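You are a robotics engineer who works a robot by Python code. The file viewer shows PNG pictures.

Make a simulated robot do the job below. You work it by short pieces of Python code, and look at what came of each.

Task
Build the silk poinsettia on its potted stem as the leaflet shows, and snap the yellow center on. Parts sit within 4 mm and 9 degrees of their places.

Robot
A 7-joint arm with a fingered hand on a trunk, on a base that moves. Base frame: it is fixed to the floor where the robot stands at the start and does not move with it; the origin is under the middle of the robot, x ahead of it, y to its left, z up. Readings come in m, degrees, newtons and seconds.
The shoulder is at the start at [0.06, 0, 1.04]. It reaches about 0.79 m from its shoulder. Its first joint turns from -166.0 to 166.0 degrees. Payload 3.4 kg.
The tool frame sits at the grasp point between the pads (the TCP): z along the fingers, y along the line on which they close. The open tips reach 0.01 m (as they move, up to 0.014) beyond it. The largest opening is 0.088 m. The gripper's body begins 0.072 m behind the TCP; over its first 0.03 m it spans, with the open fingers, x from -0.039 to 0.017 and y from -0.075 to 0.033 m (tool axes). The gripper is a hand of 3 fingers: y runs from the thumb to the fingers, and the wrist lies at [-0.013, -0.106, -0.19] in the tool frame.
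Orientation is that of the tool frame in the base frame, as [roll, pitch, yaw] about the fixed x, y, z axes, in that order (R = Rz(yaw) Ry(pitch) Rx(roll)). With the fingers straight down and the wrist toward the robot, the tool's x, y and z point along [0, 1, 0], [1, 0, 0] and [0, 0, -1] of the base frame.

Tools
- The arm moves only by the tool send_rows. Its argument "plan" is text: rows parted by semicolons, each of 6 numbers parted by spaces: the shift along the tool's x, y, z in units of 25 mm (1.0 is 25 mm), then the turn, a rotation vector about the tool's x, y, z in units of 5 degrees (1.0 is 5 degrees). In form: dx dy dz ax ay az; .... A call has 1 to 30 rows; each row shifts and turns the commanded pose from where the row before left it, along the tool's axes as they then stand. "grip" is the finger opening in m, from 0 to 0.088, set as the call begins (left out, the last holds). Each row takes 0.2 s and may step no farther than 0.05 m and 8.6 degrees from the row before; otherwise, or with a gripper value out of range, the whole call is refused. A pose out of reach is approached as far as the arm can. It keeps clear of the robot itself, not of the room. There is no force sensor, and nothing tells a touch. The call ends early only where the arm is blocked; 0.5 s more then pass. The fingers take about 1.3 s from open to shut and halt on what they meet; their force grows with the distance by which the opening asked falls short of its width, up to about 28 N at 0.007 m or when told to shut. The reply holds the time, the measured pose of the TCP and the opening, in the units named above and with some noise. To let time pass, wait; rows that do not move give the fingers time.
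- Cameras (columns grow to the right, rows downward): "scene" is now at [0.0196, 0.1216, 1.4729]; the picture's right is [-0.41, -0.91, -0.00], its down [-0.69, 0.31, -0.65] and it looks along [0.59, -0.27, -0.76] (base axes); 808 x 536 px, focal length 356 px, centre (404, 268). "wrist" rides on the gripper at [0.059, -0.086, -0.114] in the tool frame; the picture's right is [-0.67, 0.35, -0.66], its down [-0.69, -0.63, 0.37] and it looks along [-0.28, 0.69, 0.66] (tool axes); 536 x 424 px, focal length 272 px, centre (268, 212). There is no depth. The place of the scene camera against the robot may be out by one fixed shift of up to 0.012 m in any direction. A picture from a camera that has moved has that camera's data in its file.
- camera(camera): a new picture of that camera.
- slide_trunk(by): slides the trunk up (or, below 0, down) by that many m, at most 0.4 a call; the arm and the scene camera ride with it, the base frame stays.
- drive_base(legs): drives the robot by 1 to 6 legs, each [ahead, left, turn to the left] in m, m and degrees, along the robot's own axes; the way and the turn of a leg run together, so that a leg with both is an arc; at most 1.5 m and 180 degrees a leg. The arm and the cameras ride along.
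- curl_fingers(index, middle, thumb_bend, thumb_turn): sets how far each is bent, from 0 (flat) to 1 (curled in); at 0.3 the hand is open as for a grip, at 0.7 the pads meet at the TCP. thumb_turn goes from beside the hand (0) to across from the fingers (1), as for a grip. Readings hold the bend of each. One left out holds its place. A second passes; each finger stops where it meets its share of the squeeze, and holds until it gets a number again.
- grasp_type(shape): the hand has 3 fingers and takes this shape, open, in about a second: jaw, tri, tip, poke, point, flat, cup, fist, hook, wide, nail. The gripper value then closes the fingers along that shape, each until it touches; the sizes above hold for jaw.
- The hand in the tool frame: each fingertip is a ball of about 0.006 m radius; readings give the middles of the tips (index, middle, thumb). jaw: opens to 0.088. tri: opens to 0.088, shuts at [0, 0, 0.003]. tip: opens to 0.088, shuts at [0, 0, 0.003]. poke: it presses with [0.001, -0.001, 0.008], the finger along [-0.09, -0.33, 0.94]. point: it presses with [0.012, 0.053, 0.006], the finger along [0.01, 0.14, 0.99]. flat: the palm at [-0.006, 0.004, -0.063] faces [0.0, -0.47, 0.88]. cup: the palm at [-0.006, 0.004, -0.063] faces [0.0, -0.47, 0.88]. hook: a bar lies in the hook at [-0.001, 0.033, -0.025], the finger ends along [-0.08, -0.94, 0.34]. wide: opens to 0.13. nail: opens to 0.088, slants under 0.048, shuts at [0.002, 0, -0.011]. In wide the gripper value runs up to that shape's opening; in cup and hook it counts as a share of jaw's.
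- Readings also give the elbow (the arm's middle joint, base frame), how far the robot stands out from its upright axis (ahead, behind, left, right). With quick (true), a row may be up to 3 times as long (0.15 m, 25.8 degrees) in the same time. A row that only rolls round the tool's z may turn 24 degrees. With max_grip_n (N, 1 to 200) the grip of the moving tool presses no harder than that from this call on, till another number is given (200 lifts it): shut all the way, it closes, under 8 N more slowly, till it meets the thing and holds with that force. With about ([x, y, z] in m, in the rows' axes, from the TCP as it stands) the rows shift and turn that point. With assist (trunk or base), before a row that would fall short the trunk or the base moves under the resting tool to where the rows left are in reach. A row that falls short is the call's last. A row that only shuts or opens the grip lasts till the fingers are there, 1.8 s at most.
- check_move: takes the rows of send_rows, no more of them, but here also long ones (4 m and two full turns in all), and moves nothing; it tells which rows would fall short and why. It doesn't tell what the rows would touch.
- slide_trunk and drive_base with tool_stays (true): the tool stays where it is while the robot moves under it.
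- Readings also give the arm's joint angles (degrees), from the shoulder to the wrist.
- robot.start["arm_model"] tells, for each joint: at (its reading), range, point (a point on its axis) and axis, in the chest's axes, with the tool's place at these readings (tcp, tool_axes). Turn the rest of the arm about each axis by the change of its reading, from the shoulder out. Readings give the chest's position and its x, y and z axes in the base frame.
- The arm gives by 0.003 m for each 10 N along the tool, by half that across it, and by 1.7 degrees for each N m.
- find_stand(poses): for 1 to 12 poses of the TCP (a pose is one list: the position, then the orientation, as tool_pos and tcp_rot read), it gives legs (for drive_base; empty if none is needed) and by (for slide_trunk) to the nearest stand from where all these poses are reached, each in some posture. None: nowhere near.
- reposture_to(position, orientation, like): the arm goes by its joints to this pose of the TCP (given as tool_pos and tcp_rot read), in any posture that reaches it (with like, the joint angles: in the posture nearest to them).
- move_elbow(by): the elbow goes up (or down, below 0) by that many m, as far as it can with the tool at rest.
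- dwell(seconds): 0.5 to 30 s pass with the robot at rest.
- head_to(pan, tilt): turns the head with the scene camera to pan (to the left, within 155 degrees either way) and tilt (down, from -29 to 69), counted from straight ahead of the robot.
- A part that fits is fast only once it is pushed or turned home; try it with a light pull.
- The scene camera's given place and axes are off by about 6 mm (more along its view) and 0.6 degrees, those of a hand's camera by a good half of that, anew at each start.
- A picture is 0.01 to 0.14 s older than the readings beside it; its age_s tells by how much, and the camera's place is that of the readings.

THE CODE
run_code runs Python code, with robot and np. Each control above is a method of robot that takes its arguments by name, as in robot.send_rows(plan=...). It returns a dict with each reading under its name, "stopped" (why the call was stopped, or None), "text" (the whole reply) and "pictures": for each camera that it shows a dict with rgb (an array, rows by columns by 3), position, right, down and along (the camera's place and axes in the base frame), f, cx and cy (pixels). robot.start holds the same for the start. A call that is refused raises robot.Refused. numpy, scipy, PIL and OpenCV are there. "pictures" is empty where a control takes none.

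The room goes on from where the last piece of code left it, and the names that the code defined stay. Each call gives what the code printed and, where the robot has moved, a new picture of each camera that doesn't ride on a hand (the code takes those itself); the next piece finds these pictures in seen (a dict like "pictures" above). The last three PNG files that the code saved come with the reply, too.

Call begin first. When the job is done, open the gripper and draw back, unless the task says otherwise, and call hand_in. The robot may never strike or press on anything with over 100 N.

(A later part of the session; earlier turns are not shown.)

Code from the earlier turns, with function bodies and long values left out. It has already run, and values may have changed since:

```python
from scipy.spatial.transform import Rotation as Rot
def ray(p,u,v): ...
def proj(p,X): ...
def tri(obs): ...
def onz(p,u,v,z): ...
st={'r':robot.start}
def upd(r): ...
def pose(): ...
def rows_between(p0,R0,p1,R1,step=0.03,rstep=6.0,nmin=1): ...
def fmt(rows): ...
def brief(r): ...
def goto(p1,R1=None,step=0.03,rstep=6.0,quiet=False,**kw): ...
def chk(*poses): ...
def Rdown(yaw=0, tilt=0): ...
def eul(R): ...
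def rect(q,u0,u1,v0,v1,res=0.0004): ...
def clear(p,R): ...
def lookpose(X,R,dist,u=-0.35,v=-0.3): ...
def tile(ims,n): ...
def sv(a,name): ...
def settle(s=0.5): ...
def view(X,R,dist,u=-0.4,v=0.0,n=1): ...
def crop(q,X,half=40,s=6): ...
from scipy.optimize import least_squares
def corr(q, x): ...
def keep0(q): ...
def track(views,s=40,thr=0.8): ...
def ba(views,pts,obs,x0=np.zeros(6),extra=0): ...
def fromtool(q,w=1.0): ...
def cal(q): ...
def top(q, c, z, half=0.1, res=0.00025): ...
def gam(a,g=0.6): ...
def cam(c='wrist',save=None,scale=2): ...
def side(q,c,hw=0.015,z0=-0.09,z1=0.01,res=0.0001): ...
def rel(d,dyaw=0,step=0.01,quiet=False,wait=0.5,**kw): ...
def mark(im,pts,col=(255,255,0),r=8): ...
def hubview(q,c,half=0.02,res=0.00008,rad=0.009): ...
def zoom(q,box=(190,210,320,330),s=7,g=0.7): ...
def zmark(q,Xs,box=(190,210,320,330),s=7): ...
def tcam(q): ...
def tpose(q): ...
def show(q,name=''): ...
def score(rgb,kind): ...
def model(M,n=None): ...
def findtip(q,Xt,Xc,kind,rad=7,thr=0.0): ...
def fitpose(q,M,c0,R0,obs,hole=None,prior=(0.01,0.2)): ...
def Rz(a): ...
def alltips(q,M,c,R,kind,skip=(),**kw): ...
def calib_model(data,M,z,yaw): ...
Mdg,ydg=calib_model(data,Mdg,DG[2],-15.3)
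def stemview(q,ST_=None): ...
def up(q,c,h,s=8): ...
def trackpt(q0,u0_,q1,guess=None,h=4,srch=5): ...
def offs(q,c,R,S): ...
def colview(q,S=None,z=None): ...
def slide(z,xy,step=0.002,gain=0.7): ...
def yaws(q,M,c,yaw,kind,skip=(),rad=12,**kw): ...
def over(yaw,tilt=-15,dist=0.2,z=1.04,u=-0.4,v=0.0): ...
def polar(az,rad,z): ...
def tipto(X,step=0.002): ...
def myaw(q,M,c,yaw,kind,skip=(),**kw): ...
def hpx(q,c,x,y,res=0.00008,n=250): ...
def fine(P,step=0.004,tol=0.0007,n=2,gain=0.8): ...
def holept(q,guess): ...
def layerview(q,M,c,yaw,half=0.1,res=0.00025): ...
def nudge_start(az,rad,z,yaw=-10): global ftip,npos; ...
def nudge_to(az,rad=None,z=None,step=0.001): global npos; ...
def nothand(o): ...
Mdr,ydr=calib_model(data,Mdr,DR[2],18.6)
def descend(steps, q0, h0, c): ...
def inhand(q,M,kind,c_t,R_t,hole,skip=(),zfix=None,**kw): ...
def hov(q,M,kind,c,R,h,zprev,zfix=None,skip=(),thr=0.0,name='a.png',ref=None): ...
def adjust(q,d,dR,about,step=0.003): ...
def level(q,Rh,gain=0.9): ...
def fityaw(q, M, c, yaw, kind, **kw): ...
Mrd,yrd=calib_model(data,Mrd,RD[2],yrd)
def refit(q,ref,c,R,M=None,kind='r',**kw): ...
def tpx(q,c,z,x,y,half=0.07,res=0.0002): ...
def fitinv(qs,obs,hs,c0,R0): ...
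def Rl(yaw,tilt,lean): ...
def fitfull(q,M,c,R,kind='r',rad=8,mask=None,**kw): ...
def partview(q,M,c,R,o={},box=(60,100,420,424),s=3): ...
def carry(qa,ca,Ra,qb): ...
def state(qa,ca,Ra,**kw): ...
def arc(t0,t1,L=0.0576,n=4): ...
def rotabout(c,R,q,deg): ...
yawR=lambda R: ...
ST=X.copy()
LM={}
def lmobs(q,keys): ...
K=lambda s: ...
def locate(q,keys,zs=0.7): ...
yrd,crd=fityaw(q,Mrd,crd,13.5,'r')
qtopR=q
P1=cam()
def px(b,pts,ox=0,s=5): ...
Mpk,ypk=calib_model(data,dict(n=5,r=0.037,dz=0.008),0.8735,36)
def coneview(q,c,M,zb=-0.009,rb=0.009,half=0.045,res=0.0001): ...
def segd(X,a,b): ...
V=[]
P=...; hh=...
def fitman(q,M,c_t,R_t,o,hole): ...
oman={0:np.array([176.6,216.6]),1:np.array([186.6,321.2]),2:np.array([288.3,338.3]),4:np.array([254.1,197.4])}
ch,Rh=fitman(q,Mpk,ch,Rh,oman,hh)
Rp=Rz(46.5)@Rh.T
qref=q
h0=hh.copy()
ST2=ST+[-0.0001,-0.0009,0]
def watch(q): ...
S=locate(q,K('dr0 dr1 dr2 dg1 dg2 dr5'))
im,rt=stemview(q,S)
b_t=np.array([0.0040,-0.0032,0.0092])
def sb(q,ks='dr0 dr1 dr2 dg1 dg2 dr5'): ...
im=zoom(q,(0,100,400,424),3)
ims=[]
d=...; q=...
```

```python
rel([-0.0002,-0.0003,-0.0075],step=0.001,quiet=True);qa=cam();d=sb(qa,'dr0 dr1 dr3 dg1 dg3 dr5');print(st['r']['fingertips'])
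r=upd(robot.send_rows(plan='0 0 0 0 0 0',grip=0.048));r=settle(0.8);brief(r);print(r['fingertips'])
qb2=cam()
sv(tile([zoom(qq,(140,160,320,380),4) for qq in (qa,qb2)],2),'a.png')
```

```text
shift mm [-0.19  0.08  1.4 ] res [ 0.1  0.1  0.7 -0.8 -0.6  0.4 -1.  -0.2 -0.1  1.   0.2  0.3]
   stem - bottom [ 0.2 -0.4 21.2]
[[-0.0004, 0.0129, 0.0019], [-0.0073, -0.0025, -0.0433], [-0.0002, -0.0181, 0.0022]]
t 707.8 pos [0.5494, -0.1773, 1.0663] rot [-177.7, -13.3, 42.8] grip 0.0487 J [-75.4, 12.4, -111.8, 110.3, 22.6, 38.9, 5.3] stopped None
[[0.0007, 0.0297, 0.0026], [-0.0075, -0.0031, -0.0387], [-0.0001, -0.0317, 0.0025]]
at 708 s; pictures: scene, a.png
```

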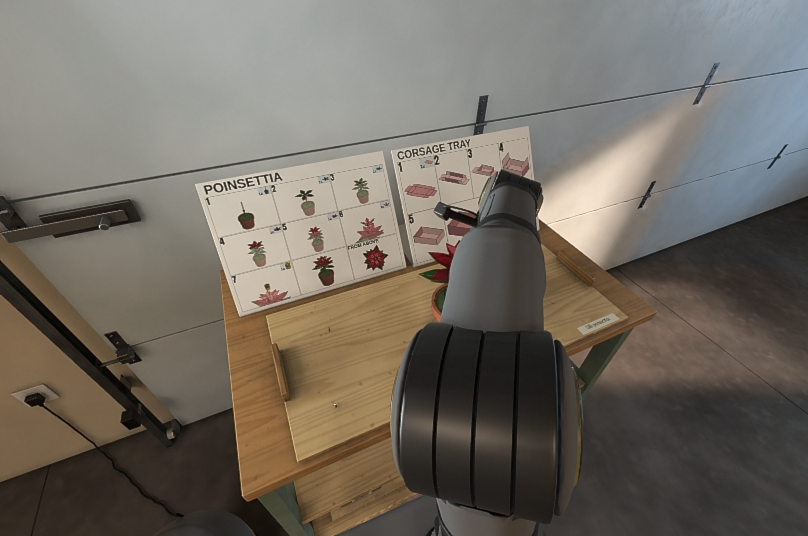

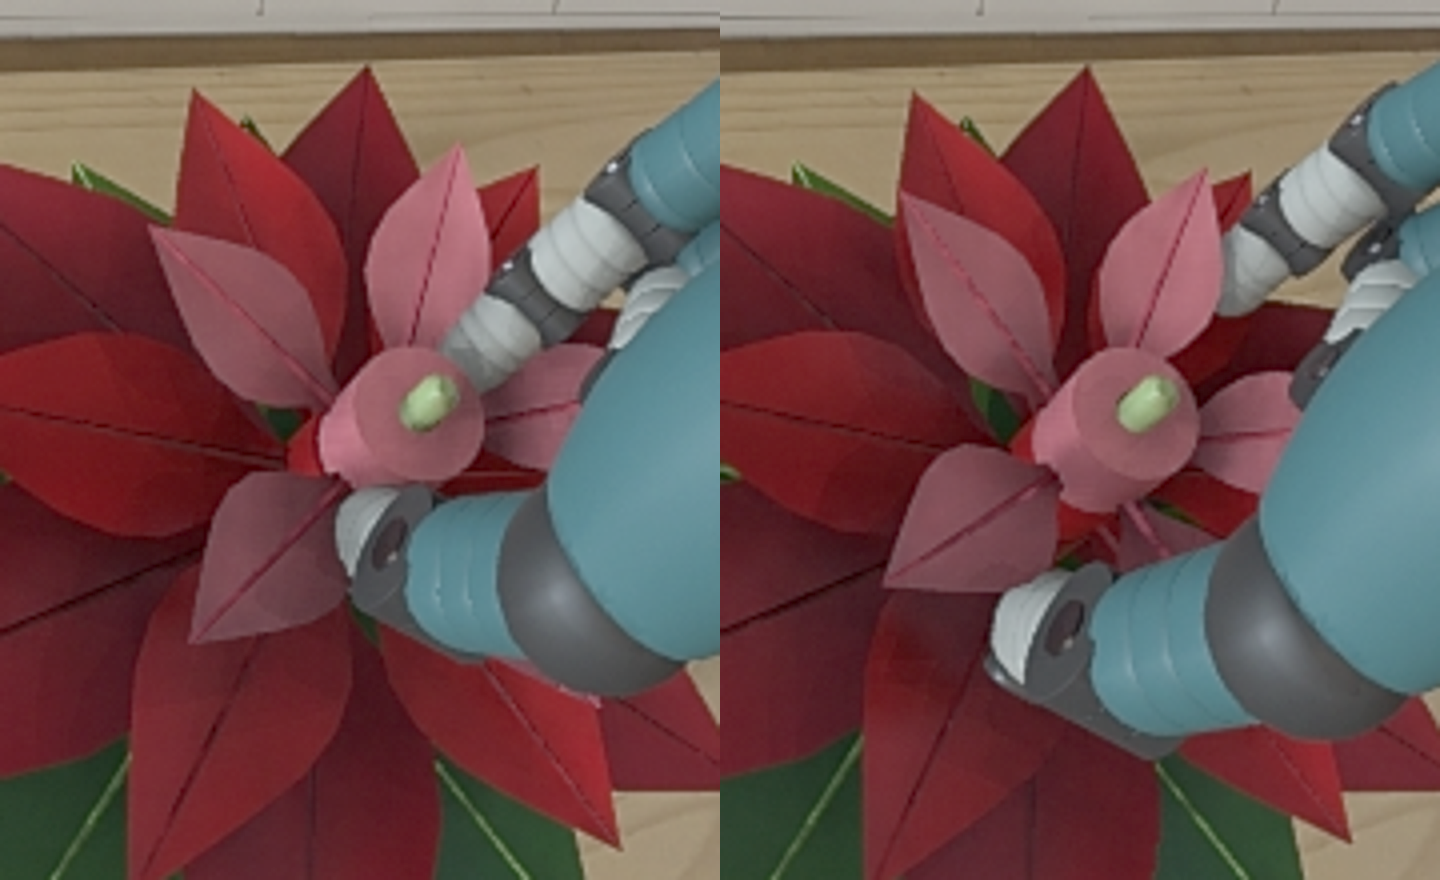

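```python
def yawman(q,M,S,ztop,pts):
    c=np.array([S[0],S[1],ztop]);out=[]
    for u in pts:
        X=onz(q,*u,ztop+M['dz'])-c;a=np.degrees(np.arctan2(X[1],X[0]));out.append((round(a,1),round(a%(360/M['n']),1),round(np.hypot(X[0],X[1])*1000,1)))
    print([tuple(float(x) for x in o) for o in out])
S=locate(qb2,K('dr0 dr1 dr3 dg1 dg3 dr5'))
yawman(qb2,Mpk,S,S[2]-0.0095,px((140,160),[(901,190),(1206,167),(884,587)],720,4))
yawman(qa,Mpk,S,S[2]-0.008,px((140,160),[(149,225),(460,142),(191,643)],0,4))
yawman(qb2,Mrd,S,S[2]-0.0225,px((140,160),[(914,90),(1251,171),(1352,844)],720,4))
yawman(qa,Mrd,S,S[2]-0.0225,px((140,160),[(193,87),(538,165),(621,851)],0,4))
p,Rt=tpose(qb2)
for f in st['r']['fingertips']:
    X=p+Rt@np.array(f)-S;print('az %.1f r %.1f z rel pink top %.1f'%(np.degrees(np.arctan2(X[1],X[0])),np.hypot(X[0],X[1])*1000,X[2]*1000+9.5))
```

```text
shift mm [-0.18  0.05  1.3 ] res [ 0.2  0.1  0.6 -0.7 -0.6  0.3 -1.1 -0.3 -0.1  0.9  0.2  0.4]
[(36.4, 36.4, 40.6), (-32.8, 39.2, 39.8), (110.2, 38.2, 38.4)]
[(47.2, 47.2, 40.2), (-25.4, 46.6, 40.9), (119.1, 47.1, 40.1)]
[(13.0, 13.0, 58.6), (-45.6, 14.4, 57.4), (-163.9, 16.1, 58.2)]
[(12.9, 12.9, 59.1), (-46.2, 13.8, 59.5), (-165.7, 14.3, 57.9)]
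az -54.6 r 32.9 z rel pink top -7.2
az -133.1 r 22.1 z rel pink top 32.4
az 143.9 r 29.2 z rel pink top -4.9
at 708 s; pictures: none, as the robot has not moved
```

```python
def pinkscore(rgb):
    a=rgb.astype(np.float32)+1
    return np.minimum(a[...,1]/a[...,0]-0.40,(a[...,2]-a[...,1])/a[...,0]+0.03)
def spin(ang,dz=0,step=1.0):
    q=cam();p,Rt=tpose(q);A=np.array([S[0],S[1],p[2]]);R1=Rz(ang)@Rt;p1=A+Rz(ang)@(p-A)+[0,0,dz]
    r=upd(robot.send_rows(plan=fmt(rows_between(p,Rt,p1,R1,0.001,step))))
    if r['stopped']:print(r['text'])
    settle();return cam()
def flowerview(q,S,M,ztop,yaw,half=0.065,res=0.0002):
    return layerview(q,M,np.array([S[0],S[1],ztop]),yaw,half,res)
rel([0,0,0.003],step=0.001,quiet=True);q1=cam()
q2=spin(6)
ims=[]
for q in (q1,q2):
    S=locate(q,K('dr0 dr1 dr3 dg1 dg3 dr5'));ims.append(flowerview(q,S,Mpk,S[2]-0.0095,47))
sv(tile(ims,2),'a.png')
```

```text
shift mm [ 0.45 -0.01  1.31] res [ 0.   0.2  0.8 -0.3 -0.5 -0.2 -1.1 -0.2  0.1  0.7 -0.   0.2]
shift mm [0.16 0.1  1.38] res [ 0.4 -0.1  0.7 -1.  -0.8  0.6 -1.4 -0.5 -0.2  0.8  0.3  1. ]
at 711 s; pictures: scene, a.png
```

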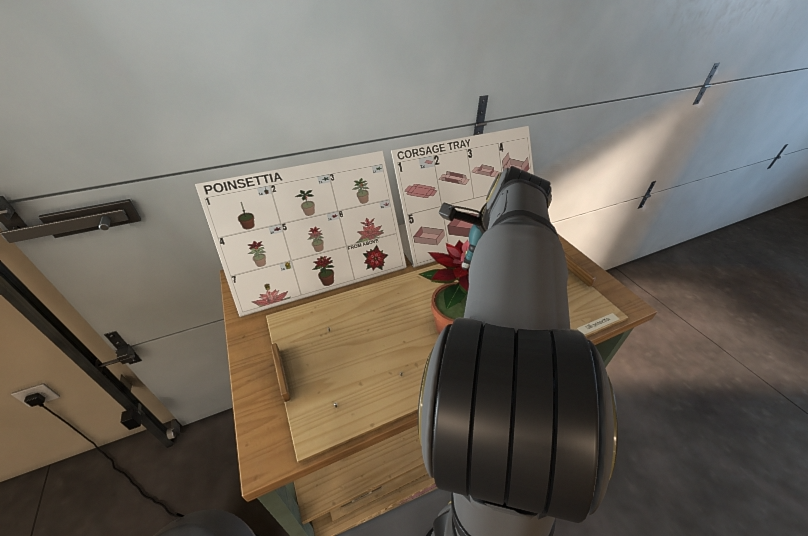

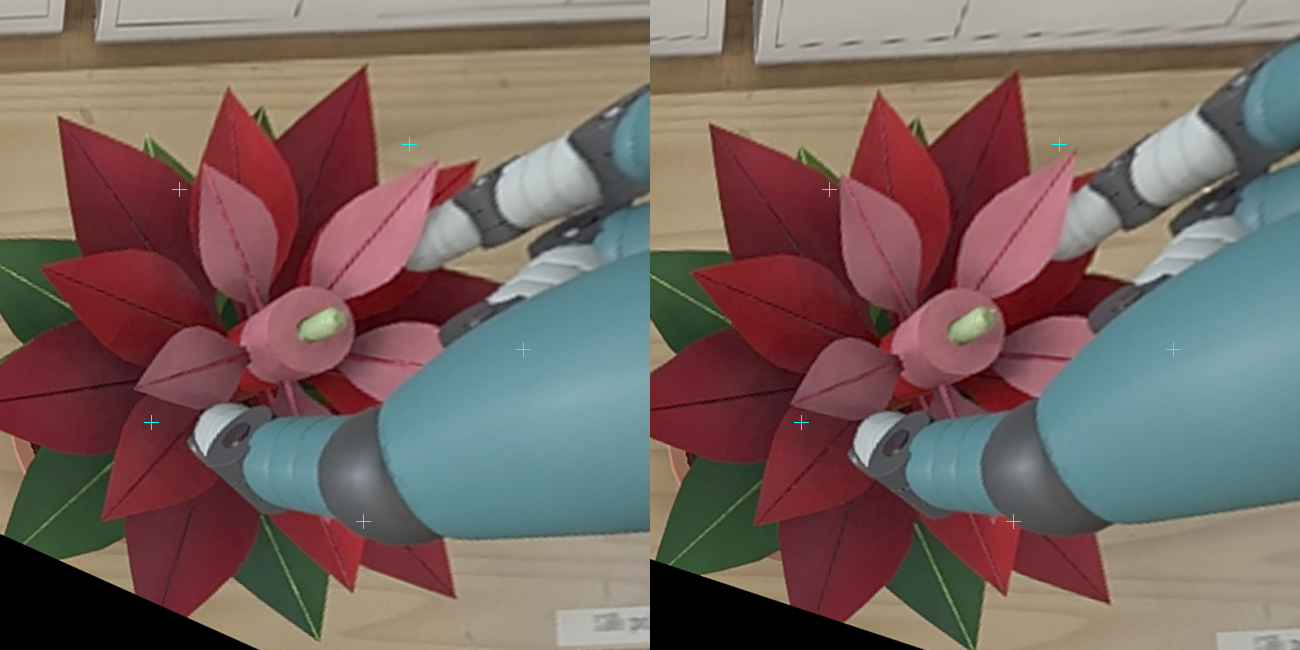

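```python
q1=spin(4.5)
q2=spin(-11,step=1.5)
ims=[]
for q in (q1,q2):
    S=locate(q,K('dr0 dr1 dr3 dg1 dg3 dr5'));ims.append(flowerview(q,S,Mpk,S[2]-0.0095,47))
sv(tile(ims,2),'a.png')
```

```text
shift mm [-0.28  0.    1.71] res [ 0.6 -0.1  0.4 -0.7 -1.1  1.2 -1.1 -0.4  0.4  1.5]
shift mm [-0.84 -0.43  1.43] res [-0.1  0.   1.  -0.3 -0.5 -0.1 -0.9 -0.2  0.1  0.7 -0.1  0.5]
at 716 s; pictures: scene, a.png
```

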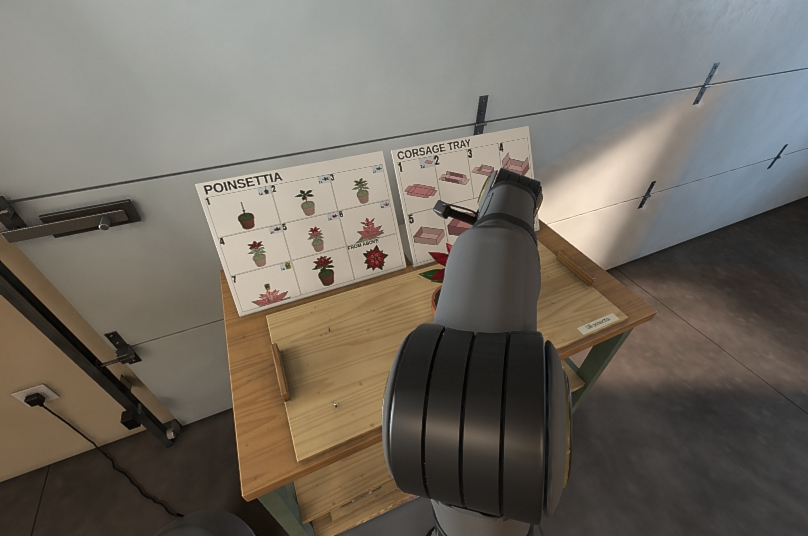

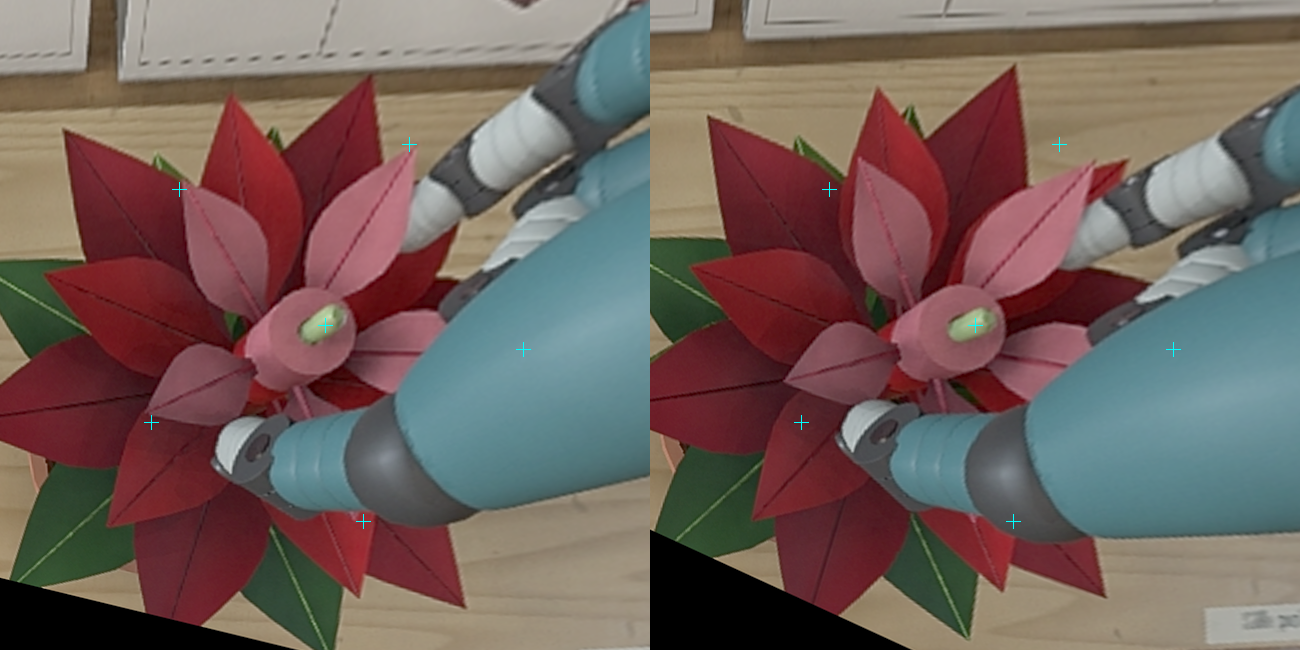

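```python
q1=spin(12.5,step=1.5)
r=upd(robot.send_rows(plan='0 0 0 0 0 0',grip=0.056));settle(0.5)
r=upd(robot.send_rows(plan='0 0 0 0 0 0',grip=0.068));r=settle(0.6);print(r['fingertips'])
q2=cam()
ims=[]
for q in (q1,q2):
    S=locate(q,K('dr0 dr1 dr3 dg1 dg3 dr5'));ims.append(flowerview(q,S,Mpk,S[2]-0.0095,47))
sv(tile(ims,2),'a.png')
```

```text
[[0.0001, 0.039, 0.0032], [-0.0075, -0.0031, -0.0387], [-0.0004, -0.0408, 0.0038]]
shift mm [-0.78 -0.09  1.53] res [ 0.5 -0.1  0.5 -0.8 -1.2  1.3 -1.  -0.4  0.3  1.3]
shift mm [-0.67 -0.13  1.45] res [ 0.5 -0.1  0.5 -0.7 -1.2  1.3 -0.9 -0.4  0.3  1.3]
at 721 s; pictures: scene, a.png
```

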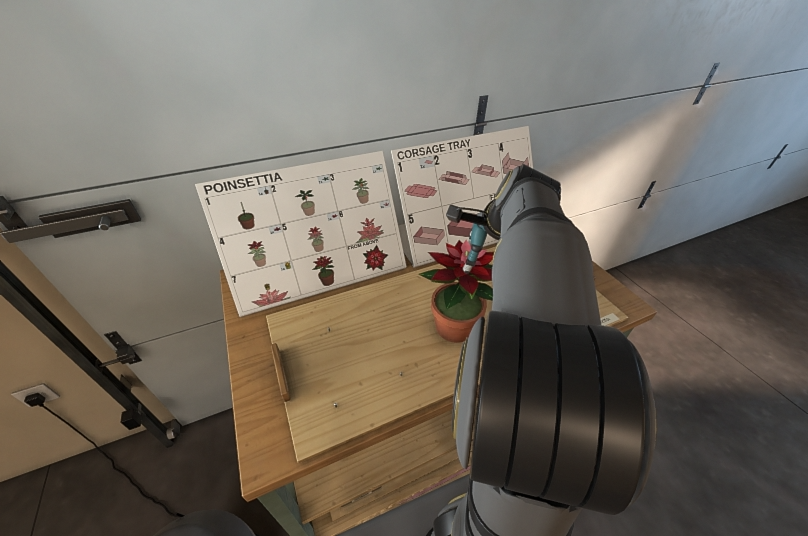

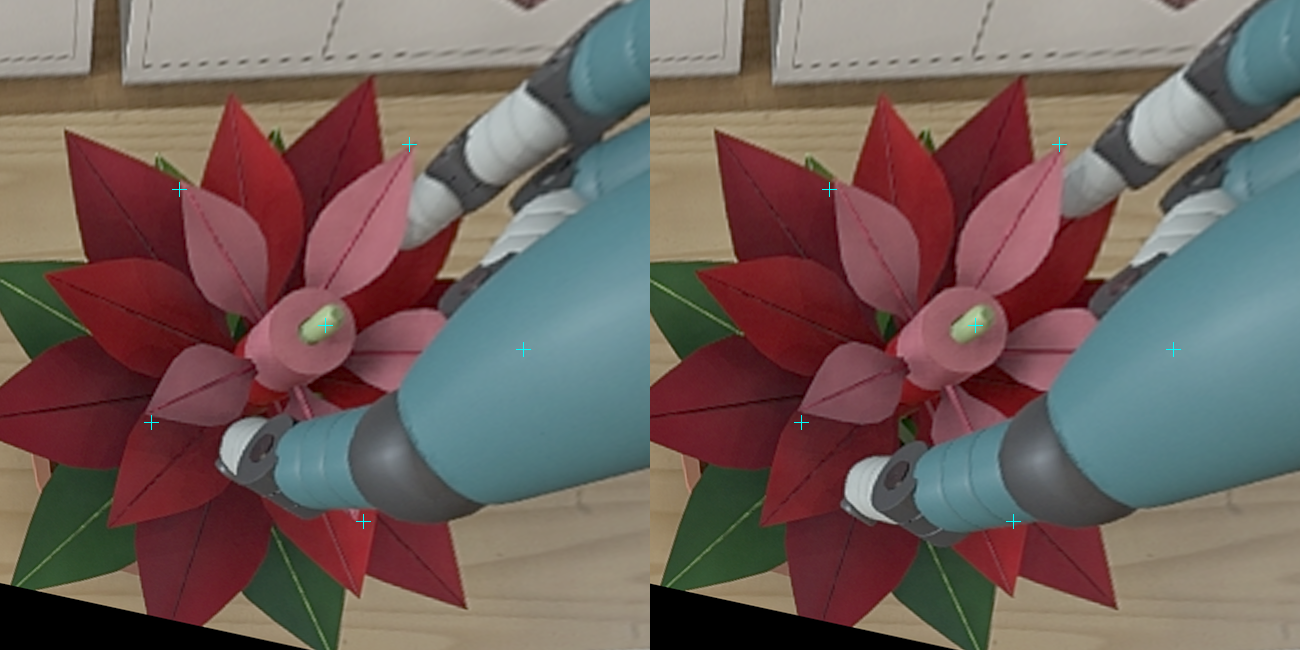

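```python
p,Rt=pose();d=-0.003*Rt[:,0];d[2]=0.001
rel(d,step=0.001,quiet=True,wait=0.2)
rel([0,0,0.02],step=0.002,quiet=True,wait=0)
rel([0,0,0.05],step=0.008,quiet=True)
Rv=Rdown(-40,-10);P=lookpose(np.array([ST[0],ST[1],1.05]),Rv,0.20,-0.36,0.1);print(P)
P[2]=max(P[2],1.12)
goto(P,Rv,step=0.01,rstep=2);settle();q=cam()
S=locate(q,K('dr0 dr1 dr2 dr3 dg1 dg2 dg3 dr5'))
sv(flowerview(q,S,Mpk,S[2]-0.0095,47,0.1,0.0002),'a.png')
ydr,_=fityaw(q,Mdr,np.array([S[0],S[1],S[2]-0.0355]),39.5,'r')
ydg,_=fityaw(q,Mdg,np.array([S[0],S[1],S[2]-0.0615]),-12,'g',thr=0.01)
```

```text
Traceback (most recent call last):
  File "code133", line 2, in <module>
    rel(d,step=0.001,quiet=True,wait=0.2)
    ~~~^^^^^^^^^^^^^^^^^^^^^^^^^^^^^^^^^^
  File "code23", line 8, in rel
    elif wait: r=settle(wait)
                 ~~~~~~^^^^^^
  File "code12", line 3, in settle
    return upd(robot.dwell(seconds=s))
               ~~~~~~~~~~~^^^^^^^^^^^
Refused: 0.2 is not a number from 0.5 to 30
at 722 s; pictures: scene
```

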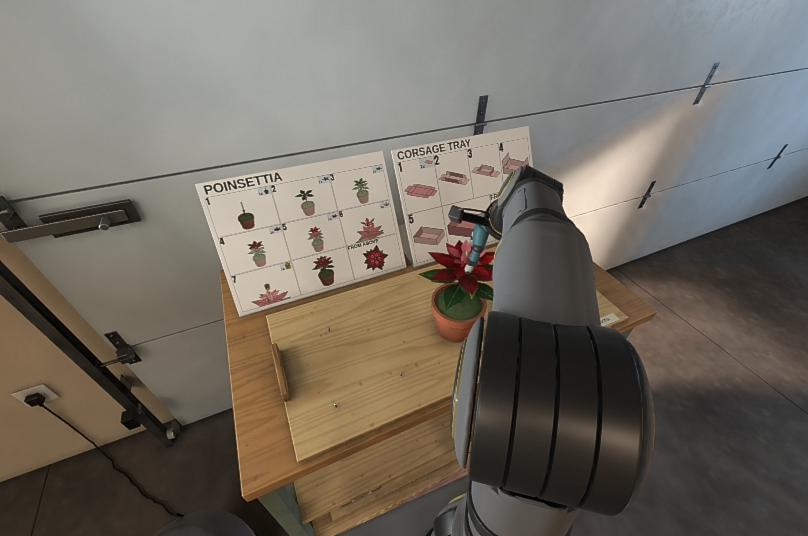

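```python
rel([0,0,0.02],step=0.002,quiet=True,wait=0)
rel([0,0,0.05],step=0.008,quiet=True)
Rv=Rdown(-40,-10);P=lookpose(np.array([ST[0],ST[1],1.05]),Rv,0.20,-0.36,0.1);print(P)
P[2]=max(P[2],1.12)
goto(P,Rv,step=0.01,rstep=2);settle();q=cam()
S=locate(q,K('dr0 dr1 dr2 dr3 dg1 dg2 dg3 dr5'))
sv(flowerview(q,S,Mpk,S[2]-0.0095,47,0.1,0.0002),'a.png')
ydr,_=fityaw(q,Mdr,np.array([S[0],S[1],S[2]-0.0355]),39.5,'r')
ydg,_=fityaw(q,Mdg,np.array([S[0],S[1],S[2]-0.0615]),-12,'g',thr=0.01)
```

```text
[ 0.5295 -0.2015  1.1118]
t 729.0 pos [0.5299, -0.2025, 1.1203] rot [-170.1, 0.0, 50.1] grip 0.0678 J [-83.3, -7.5, -108.1, 89.6, -14.9, 62.0, 17.4] stopped None
shift mm [0.26 0.79 0.01] res [ 0.9  0.  -0.9 -1.2  0.7  8.2 -0.2 -0.4 -0.2 -0.4 -0.1  0.3  0.   0.8]
yaw 39.8 centre off [-0.   0.2] tips [0, 2, 3, 5] res [-0.  -0.1  0.5  0.3 -5.6 -0.6 -0.2  0.3]
yaw -12.0 centre off [-0.2 -0.1] tips [0, 1, 2, 3] res [ 0.8 -0.1 -0.   0.1 -0.1  0.  -0.4 -0. ]
at 729 s; pictures: scene, a.png
```

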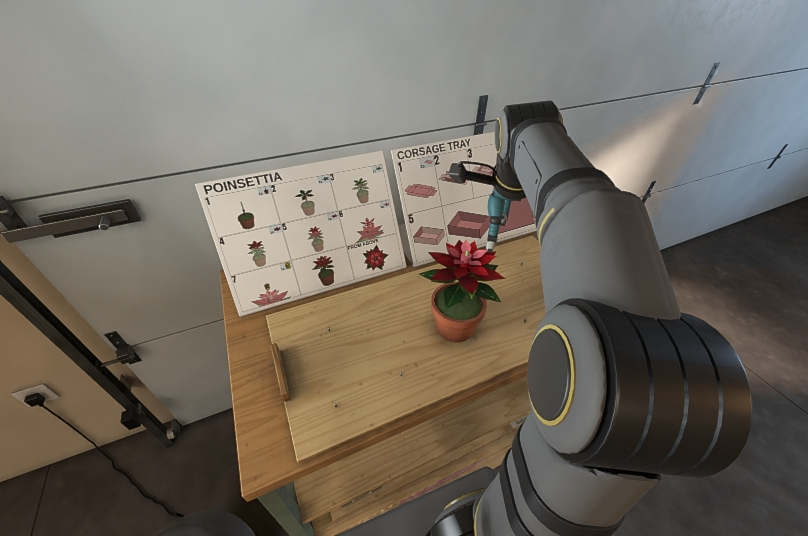

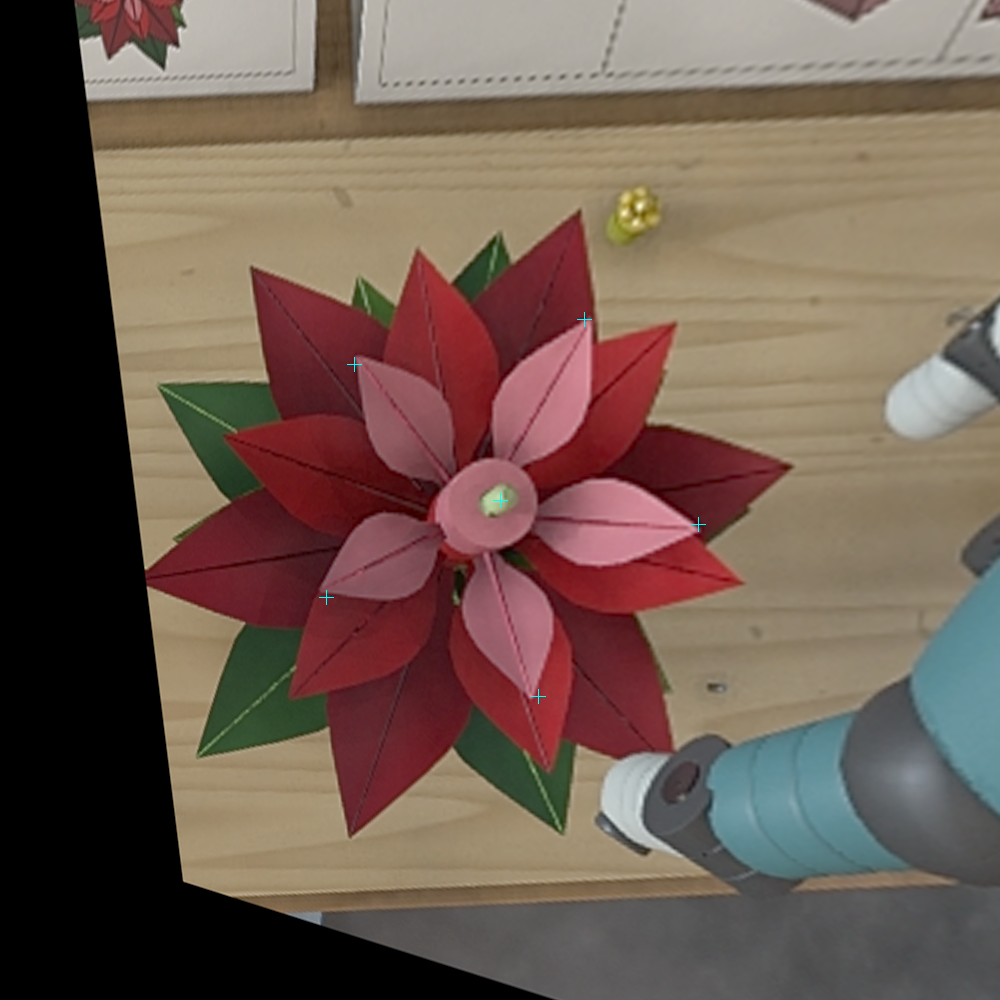

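```python
qtopP=q;StopP=S
sv(zoom(P1,(85,95,195,190),10,0.7),'a.png')
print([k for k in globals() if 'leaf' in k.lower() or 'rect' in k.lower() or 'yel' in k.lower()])
```

```text
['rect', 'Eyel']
at 729 s; pictures: a.png
```

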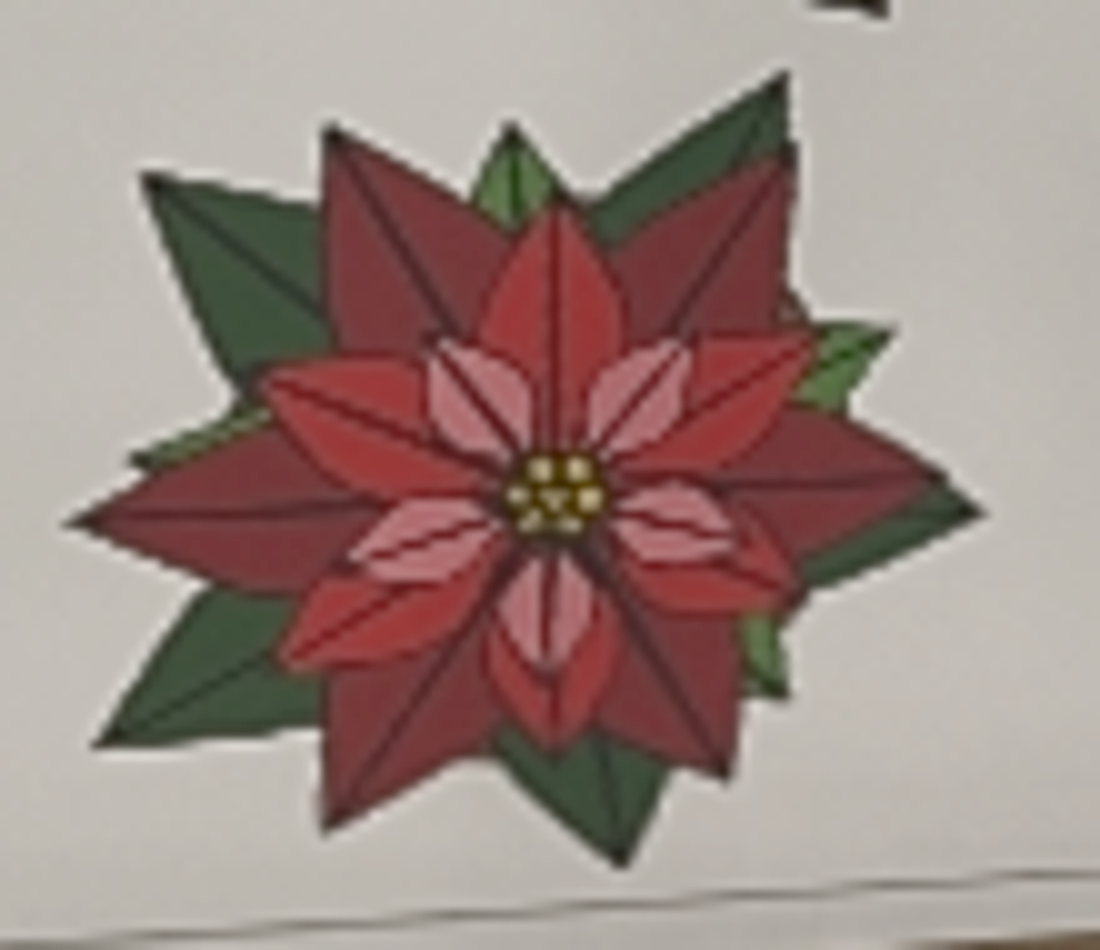

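```python
T_={'dg':(5,-12,{1:(142,175),0:(788,72),4:(985,513),3:(623,870),2:(92,748)}),
'lg':(5,19,{0:(512,122),4:(893,328),3:(790,698),1:(128,462)}),
'dr':(6,40,{0:(326,123),5:(797,147),4:(948,478),3:(730,782),2:(323,833),1:(64,523)}),
'rd':(6,13.5,{0:(556,192),5:(822,335),4:(803,595),3:(550,760),2:(275,668),1:(256,378)}),
'pk':(5,46.5,{0:(435,335),4:(692,333),3:(742,553),2:(545,680),1:(345,562)})}
names=list(T_)
def f(x):
    H=np.array([[x[0],x[1],x[2]],[x[3],x[4],x[5]],[x[6]/100,x[7]/100,1]]);e=[]
    ang=[-12]+list(x[8:12]);rad=[88]+list(x[12:16])
    for nm,a,r in zip(names,ang,rad):
        n,_,P=T_[nm]
        for k,u in P.items():
            t=np.radians(a+360/n*k);v=H@[r*np.cos(t),r*np.sin(t),1];e+=list(v[:2]/v[2]-u)
    return np.array(e)
s=least_squares(f,[1,-5,553,-4.5,-1,497,0,0,19,40,13.5,46.5,69,77,57,40],loss='soft_l1',f_scale=3)
print('angles (dg=-12)',s.x[8:12].round(1),'radii',s.x[12:].round(1),'rms',s.fun.std())
q=qtopP
def fromview(pts,n,c=(500,500)):
    P=np.array(pts,float);c=P.mean(0) if len(P)==n else np.array(c)
    a=np.degrees(np.arctan2(-(P[:,0]-c[0]),-(P[:,1]-c[1])));print((a%(360/n)).round(1),(a%(360/n)).mean().round(1))
fromview([(357,355),(322,595),(533,700),(704,526),(591,318)],5)
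fromview([(418,248),(224,438),(290,698),(551,773),(745,583),(677,322)],6)
```

```text
angles (dg=-12) [21.3 41.9 15.  47. ] radii [69.9 78.2 56.6 38.4] rms 2.70857172685955
[45.1 46.2 44.9 46.4 45.6] 45.6
[14.2 14.5 14.  14.3 14.4 14.3] 14.3
at 729 s; pictures: none, as the robot has not moved
```

```python
S=StopP
def fromtop(q,S,z,x,y,half,res): 
    n=half/res;return proj(q,np.array([S[0]-(y-n)*res,S[1]-(x-n)*res,z]))
uA=fromtop(qtopP,S,S[2]-0.0095+Mpk['dz'],640,205,0.1,0.0002)
uB=fromtop(qtopR,crd,crd[2]+Mrd['dz'],601,203,0.1,0.00025)
Y,res=tri([(qtopP,*uA),(qtopR,*uB),(V[2],160+62/4,170+90/4)]);print(Y,res)
for z in (0.87,0.88):print(onz(qtopP,*uA,z),onz(qtopR,*uB,z))
rel([0,0,0.04],step=0.01)
r=upd(robot.head_to(pan=-65,tilt=62))
```

```text
[ 0.7239 -0.2925  0.861 ] [array([0. , 0.1]), array([-0.3,  0.1]), array([ 0.2, -0.4])]
[ 0.7193 -0.2884  0.87  ] [ 0.719  -0.2897  0.87  ]
[ 0.7141 -0.2839  0.88  ] [ 0.7128 -0.286   0.88  ]
t 731.3 pos [0.5306, -0.2045, 1.1592] rot [-170.1, -0.1, 49.9] grip 0.0678 J [-86.2, -10.3, -107.8, 80.8, -18.1, 70.2, 18.4] stopped None
at 733 s; pictures: scene
```

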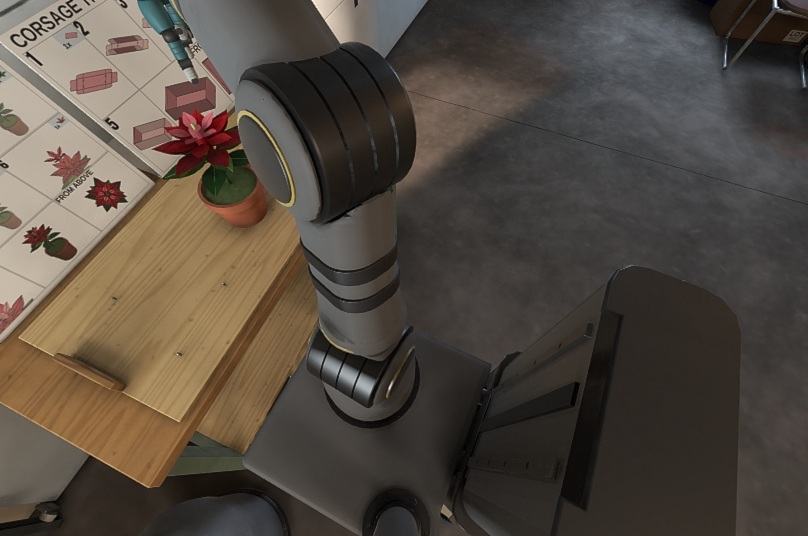

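```python
r=upd(robot.head_to(pan=10,tilt=45))
r=upd(robot.drive_base(legs=[[-0.025,-0.05,0],[0,-0.35,0]]));brief(r);print(r['text'][-300:])
Y=np.array([0.714,-0.285,0.878])
Ry=Rdown(68,0)
chk(([0.62,-0.45,1.10],Rdown(15,0)),([0.68,-0.36,1.05],Ry),([0.70,-0.32,0.95],Ry),([Y[0],Y[1],0.868],Ry))
chk(([0.62,-0.45,1.10],Rdown(15,0)),([0.68,-0.36,1.05],Ry),([0.70,-0.30,1.13],Ry),([ST[0],ST[1],1.13],Rdown(30)),([ST[0],ST[1],1.07],Rdown(30)))
```

```text
t 737.6 pos [0.5071, -0.6061, 1.161] rot [-170.0, 0.0, 50.0] grip 0.0678 J [-86.4, -10.4, -107.8, 80.7, -18.2, 70.2, 18.4] stopped None
.4489, 1.2994]
trunk travel left (down, up): [-0.518, 0.072]
robot x, y, heading: [0.0742, -0.3918, 0.4]
stands out: [0.477, 0.274, 0.281, 0.281]
chest position: [0.075, -0.3886, 1.0456]
chest axes: [[1.0, 0.0048, 0.0005], [-0.0048, 1.0, -0.0007], [-0.0005, 0.0007, 1.0]]
head pan, tilt: [10.0, 45.1]
every row is in reach
fingertips at the last pose, as now bent (base frame): [[0.728, -0.248, 0.864], [0.719, -0.29, 0.906], [0.698, -0.323, 0.864]]
would fall short: row 8 (row 8: joint 1 at its end (1 is at the shoulder); short by 0.053 m and 0.0 degrees; another posture of the arm reaches the last pose; with assist the robot looks for a place from which the rows are in reach)
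fingertips at the last pose, as now bent (base frame): [[0.585, -0.15, 1.066], [0.552, -0.178, 1.108], [0.516, -0.191, 1.066]]
at 738 s; pictures: scene
```

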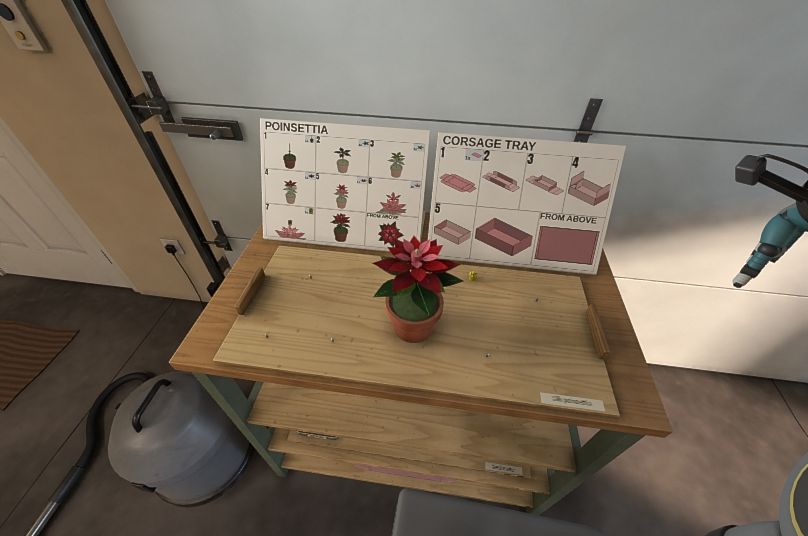

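```python
try:
    r=upd(robot.reposture_to(position=[0.58,-0.55,1.15],orientation=[float(x) for x in eul(Rdown(25,0))],like=[30,20,15,85,0,55,-45]));brief(r)
except robot.Refused as e: print(e)
chk(([0.68,-0.38,1.08],Ry),([0.70,-0.32,0.95],Ry),([Y[0],Y[1],0.868],Ry))
chk(([0.68,-0.38,1.08],Ry),([0.70,-0.30,1.13],Ry),([ST[0],ST[1],1.13],Rdown(40)),([ST[0],ST[1],1.07],Rdown(40)))
```

```text
t 741.4 pos [0.5815, -0.5494, 1.1502] rot [179.9, -0.1, 114.9] grip 0.0678 J [43.9, 17.4, 16.3, 69.4, 25.8, 72.3, -57.1] stopped None
every row is in reach
fingertips at the last pose, as now bent (base frame): [[0.726, -0.25, 0.864], [0.717, -0.291, 0.906], [0.696, -0.324, 0.864]]
would fall short: row 4 (row 4: the arm is stretched; short by 0.077 m and 0.0 degrees; another posture of the arm reaches the last pose; with assist the robot looks for a place from which the rows are in reach)
fingertips at the last pose, as now bent (base frame): [[0.58, -0.146, 1.066], [0.552, -0.178, 1.108], [0.519, -0.197, 1.066]]
at 741 s; pictures: scene
```

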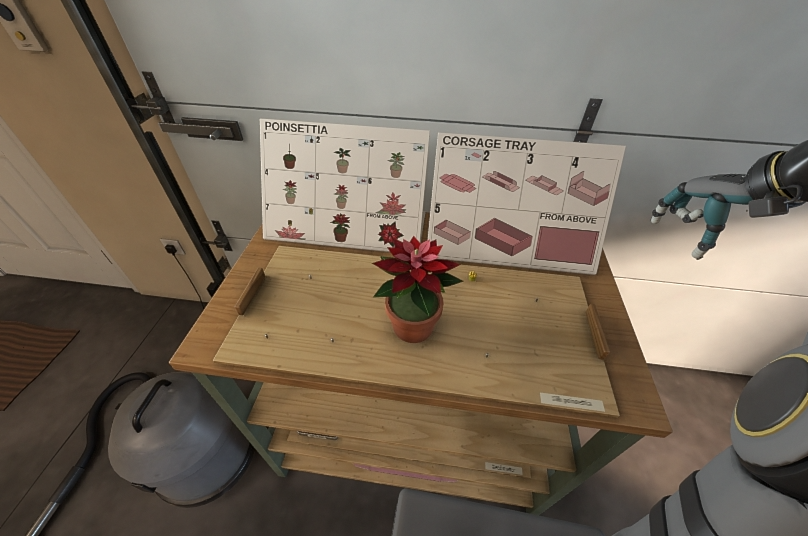

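```python
r=upd(robot.grasp_type(shape='tri'))
goto([0.66,-0.42,1.08],Ry,step=0.015,rstep=2.5,grip=0.045,max_grip_n=2);settle()
goto([0.71,-0.35,0.96],Ry,step=0.01,rstep=2.5);settle()
Y0=cam();show(Y0)
goto([0.725,-0.315,0.915],Ry,step=0.008,rstep=2.5);settle()
Y1=cam();show(Y1);print(st['r']['fingertips'],st['r']['elbow'])
u=proj(Y1,Y);print(u)
sv(zoom(Y1,(0,0,536,424),2,0.9),'a.png');sv(zoom(Y1,(int(u[0])-35,int(u[1])-30,int(u[0])+35,int(u[1])+35),12,0.8),'b.png')
```

```text
t 747.3 pos [0.658, -0.4209, 1.0795] rot [-179.7, 0.1, 158.0] grip 0.0457 J [25.1, 45.9, 24.4, 40.2, 18.3, 87.5, -75.9] stopped None
t 751.4 pos [0.7094, -0.349, 0.9603] rot [-180.0, -0.4, 158.0] grip 0.0457 J [15.4, 59.2, 23.4, 39.5, 16.1, 72.6, -76.0] stopped None
 fused [ 0.7105 -0.3493  0.9606] [-179.9765   -0.4167  157.9584] read [ 0.7096 -0.349   0.9603] cam-read mm [ 1.7029 -0.6501  0.5691]
t 754.0 pos [0.7241, -0.3143, 0.9146] rot [179.8, -0.1, 158.0] grip 0.0457 J [10.8, 66.1, 22.9, 35.4, 15.3, 68.0, -75.4] stopped None
 fused [ 0.7257 -0.3153  0.915 ] [179.7302  -0.0517 157.9934] read [ 0.7241 -0.3143  0.9148] cam-read mm [ 3.2352 -1.94    0.3366]
[[0.0068, 0.0294, 0.0035], [-0.0072, 0.0296, 0.0035], [0.0001, -0.0288, 0.0022]] [0.3859, -0.425, 1.1228]
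[207.8129 233.078 ]
at 755 s; pictures: scene, a.png, b.png
```

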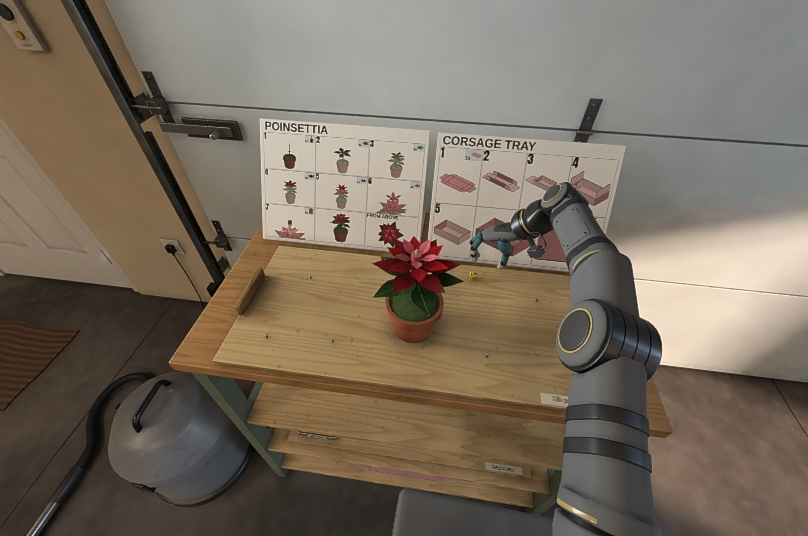

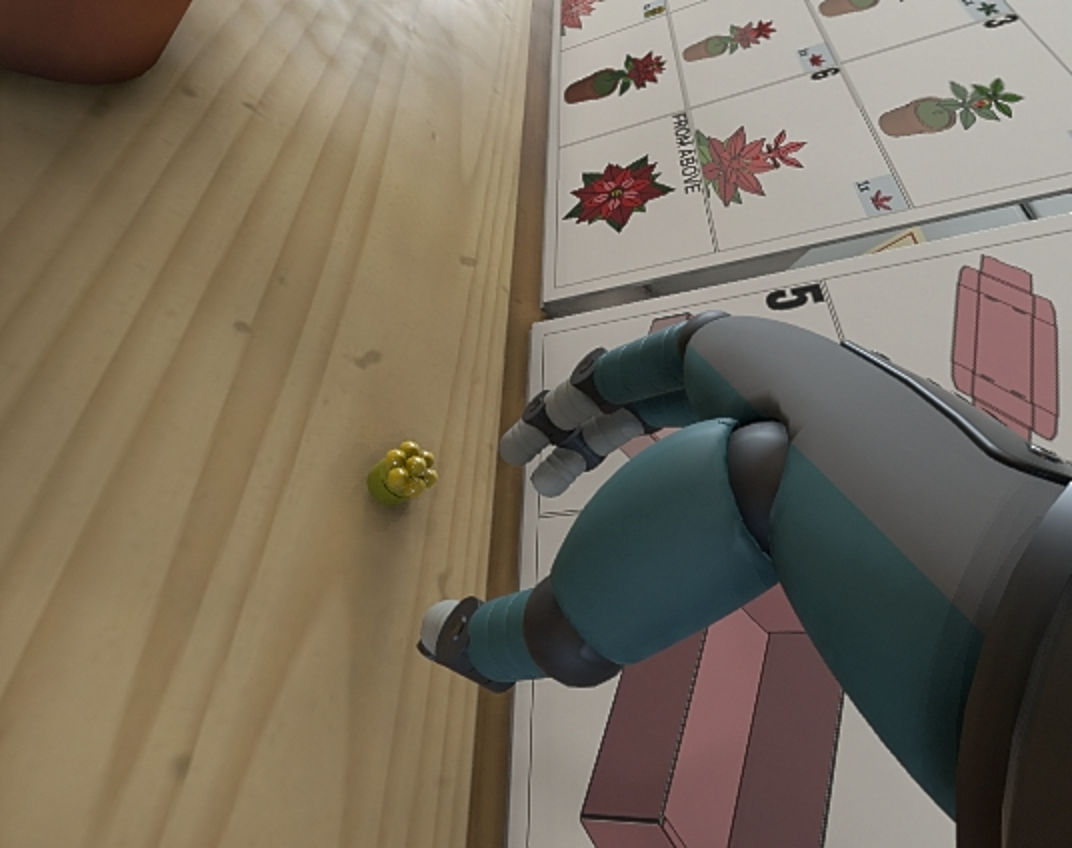

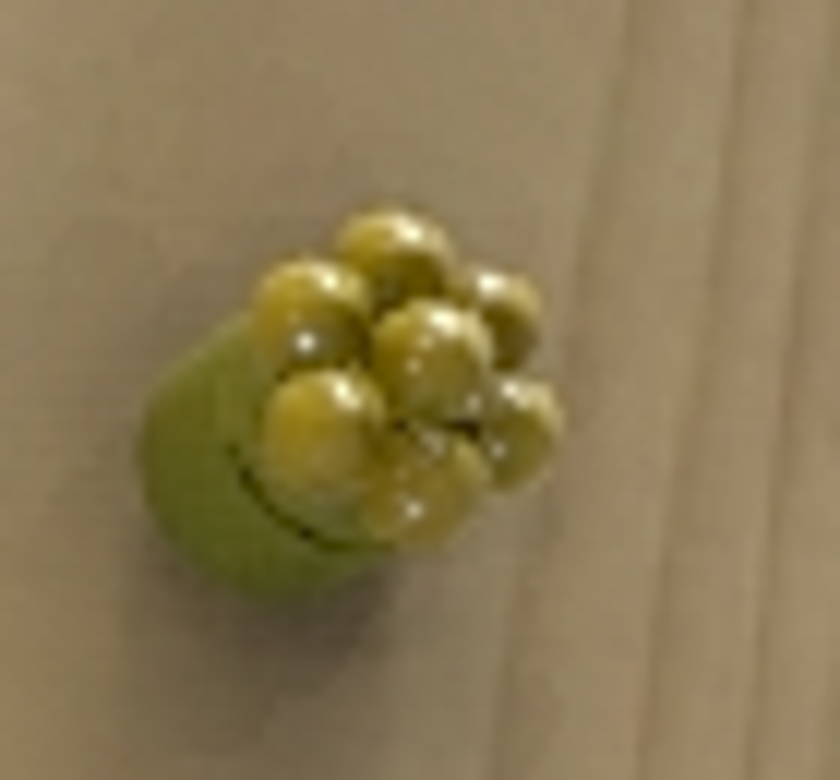

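```python
bY=(172,203)
cb=px(bY,[(432,360)],0,12)[0];ring=px(bY,[(395,262),(488,318),(510,433),(425,490),(325,432),(312,318)],0,12)
for z in (0.872,0.875,0.878):
    P=np.array([onz(Y1,*u,z) for u in ring]);c=P.mean(0);d=P-c
    print(z,c,np.hypot(d[:,0],d[:,1]).round(4),np.degrees(np.arctan2(d[:,1],d[:,0])).round(0)%60)
for u in px(bY,[(137,455),(175,550),(275,603),(165,380)],0,12): print(onz(Y1,*u,0.8605))
u0=proj(Y0,Y);b0=(int(u0[0])-35,int(u0[1])-30,int(u0[0])+35,int(u0[1])+35);print(b0)
goto([0.716,-0.287,0.90],Ry,step=0.005,rstep=2.5);settle()
Y2=cam();show(Y2)
u2=proj(Y2,Y);b2=(int(u2[0])-35,int(u2[1])-30,int(u2[0])+35,int(u2[1])+35);print(b2)
sv(tile([zoom(Y0,b0,10,0.8),zoom(Y2,b2,10,0.8)],2),'a.png')
```

```text
0.872 [ 0.7159 -0.2829  0.872 ] [0.0068 0.0067 0.0069 0.0068 0.0068 0.0066] [51. 53. 52. 50. 51. 52.]
0.875 [ 0.7145 -0.2846  0.875 ] [0.0067 0.0066 0.0068 0.0067 0.0067 0.0065] [51. 53. 52. 50. 51. 52.]
0.878 [ 0.713  -0.2863  0.878 ] [0.0066 0.0065 0.0067 0.0065 0.0066 0.0063] [51. 53. 52. 50. 51. 52.]
[ 0.7059 -0.288   0.8605]
[ 0.7094 -0.2926  0.8605]
[ 0.716  -0.2936  0.8605]
[ 0.7064 -0.283   0.8605]
(169, 191, 239, 256)
t 756.5 pos [0.7164, -0.2872, 0.8987] rot [-179.8, 0.2, 157.9] grip 0.0457 J [9.7, 62.8, 23.2, 44.5, 15.4, 61.0, -74.9] stopped None
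 fused [ 0.7177 -0.2882  0.8989] [-179.7739    0.2144  158.015 ] read [ 0.7163 -0.2876  0.8989] cam-read mm [ 2.7556 -1.1467  0.0557]
(190, 239, 260, 304)
at 757 s; pictures: scene, a.png
```

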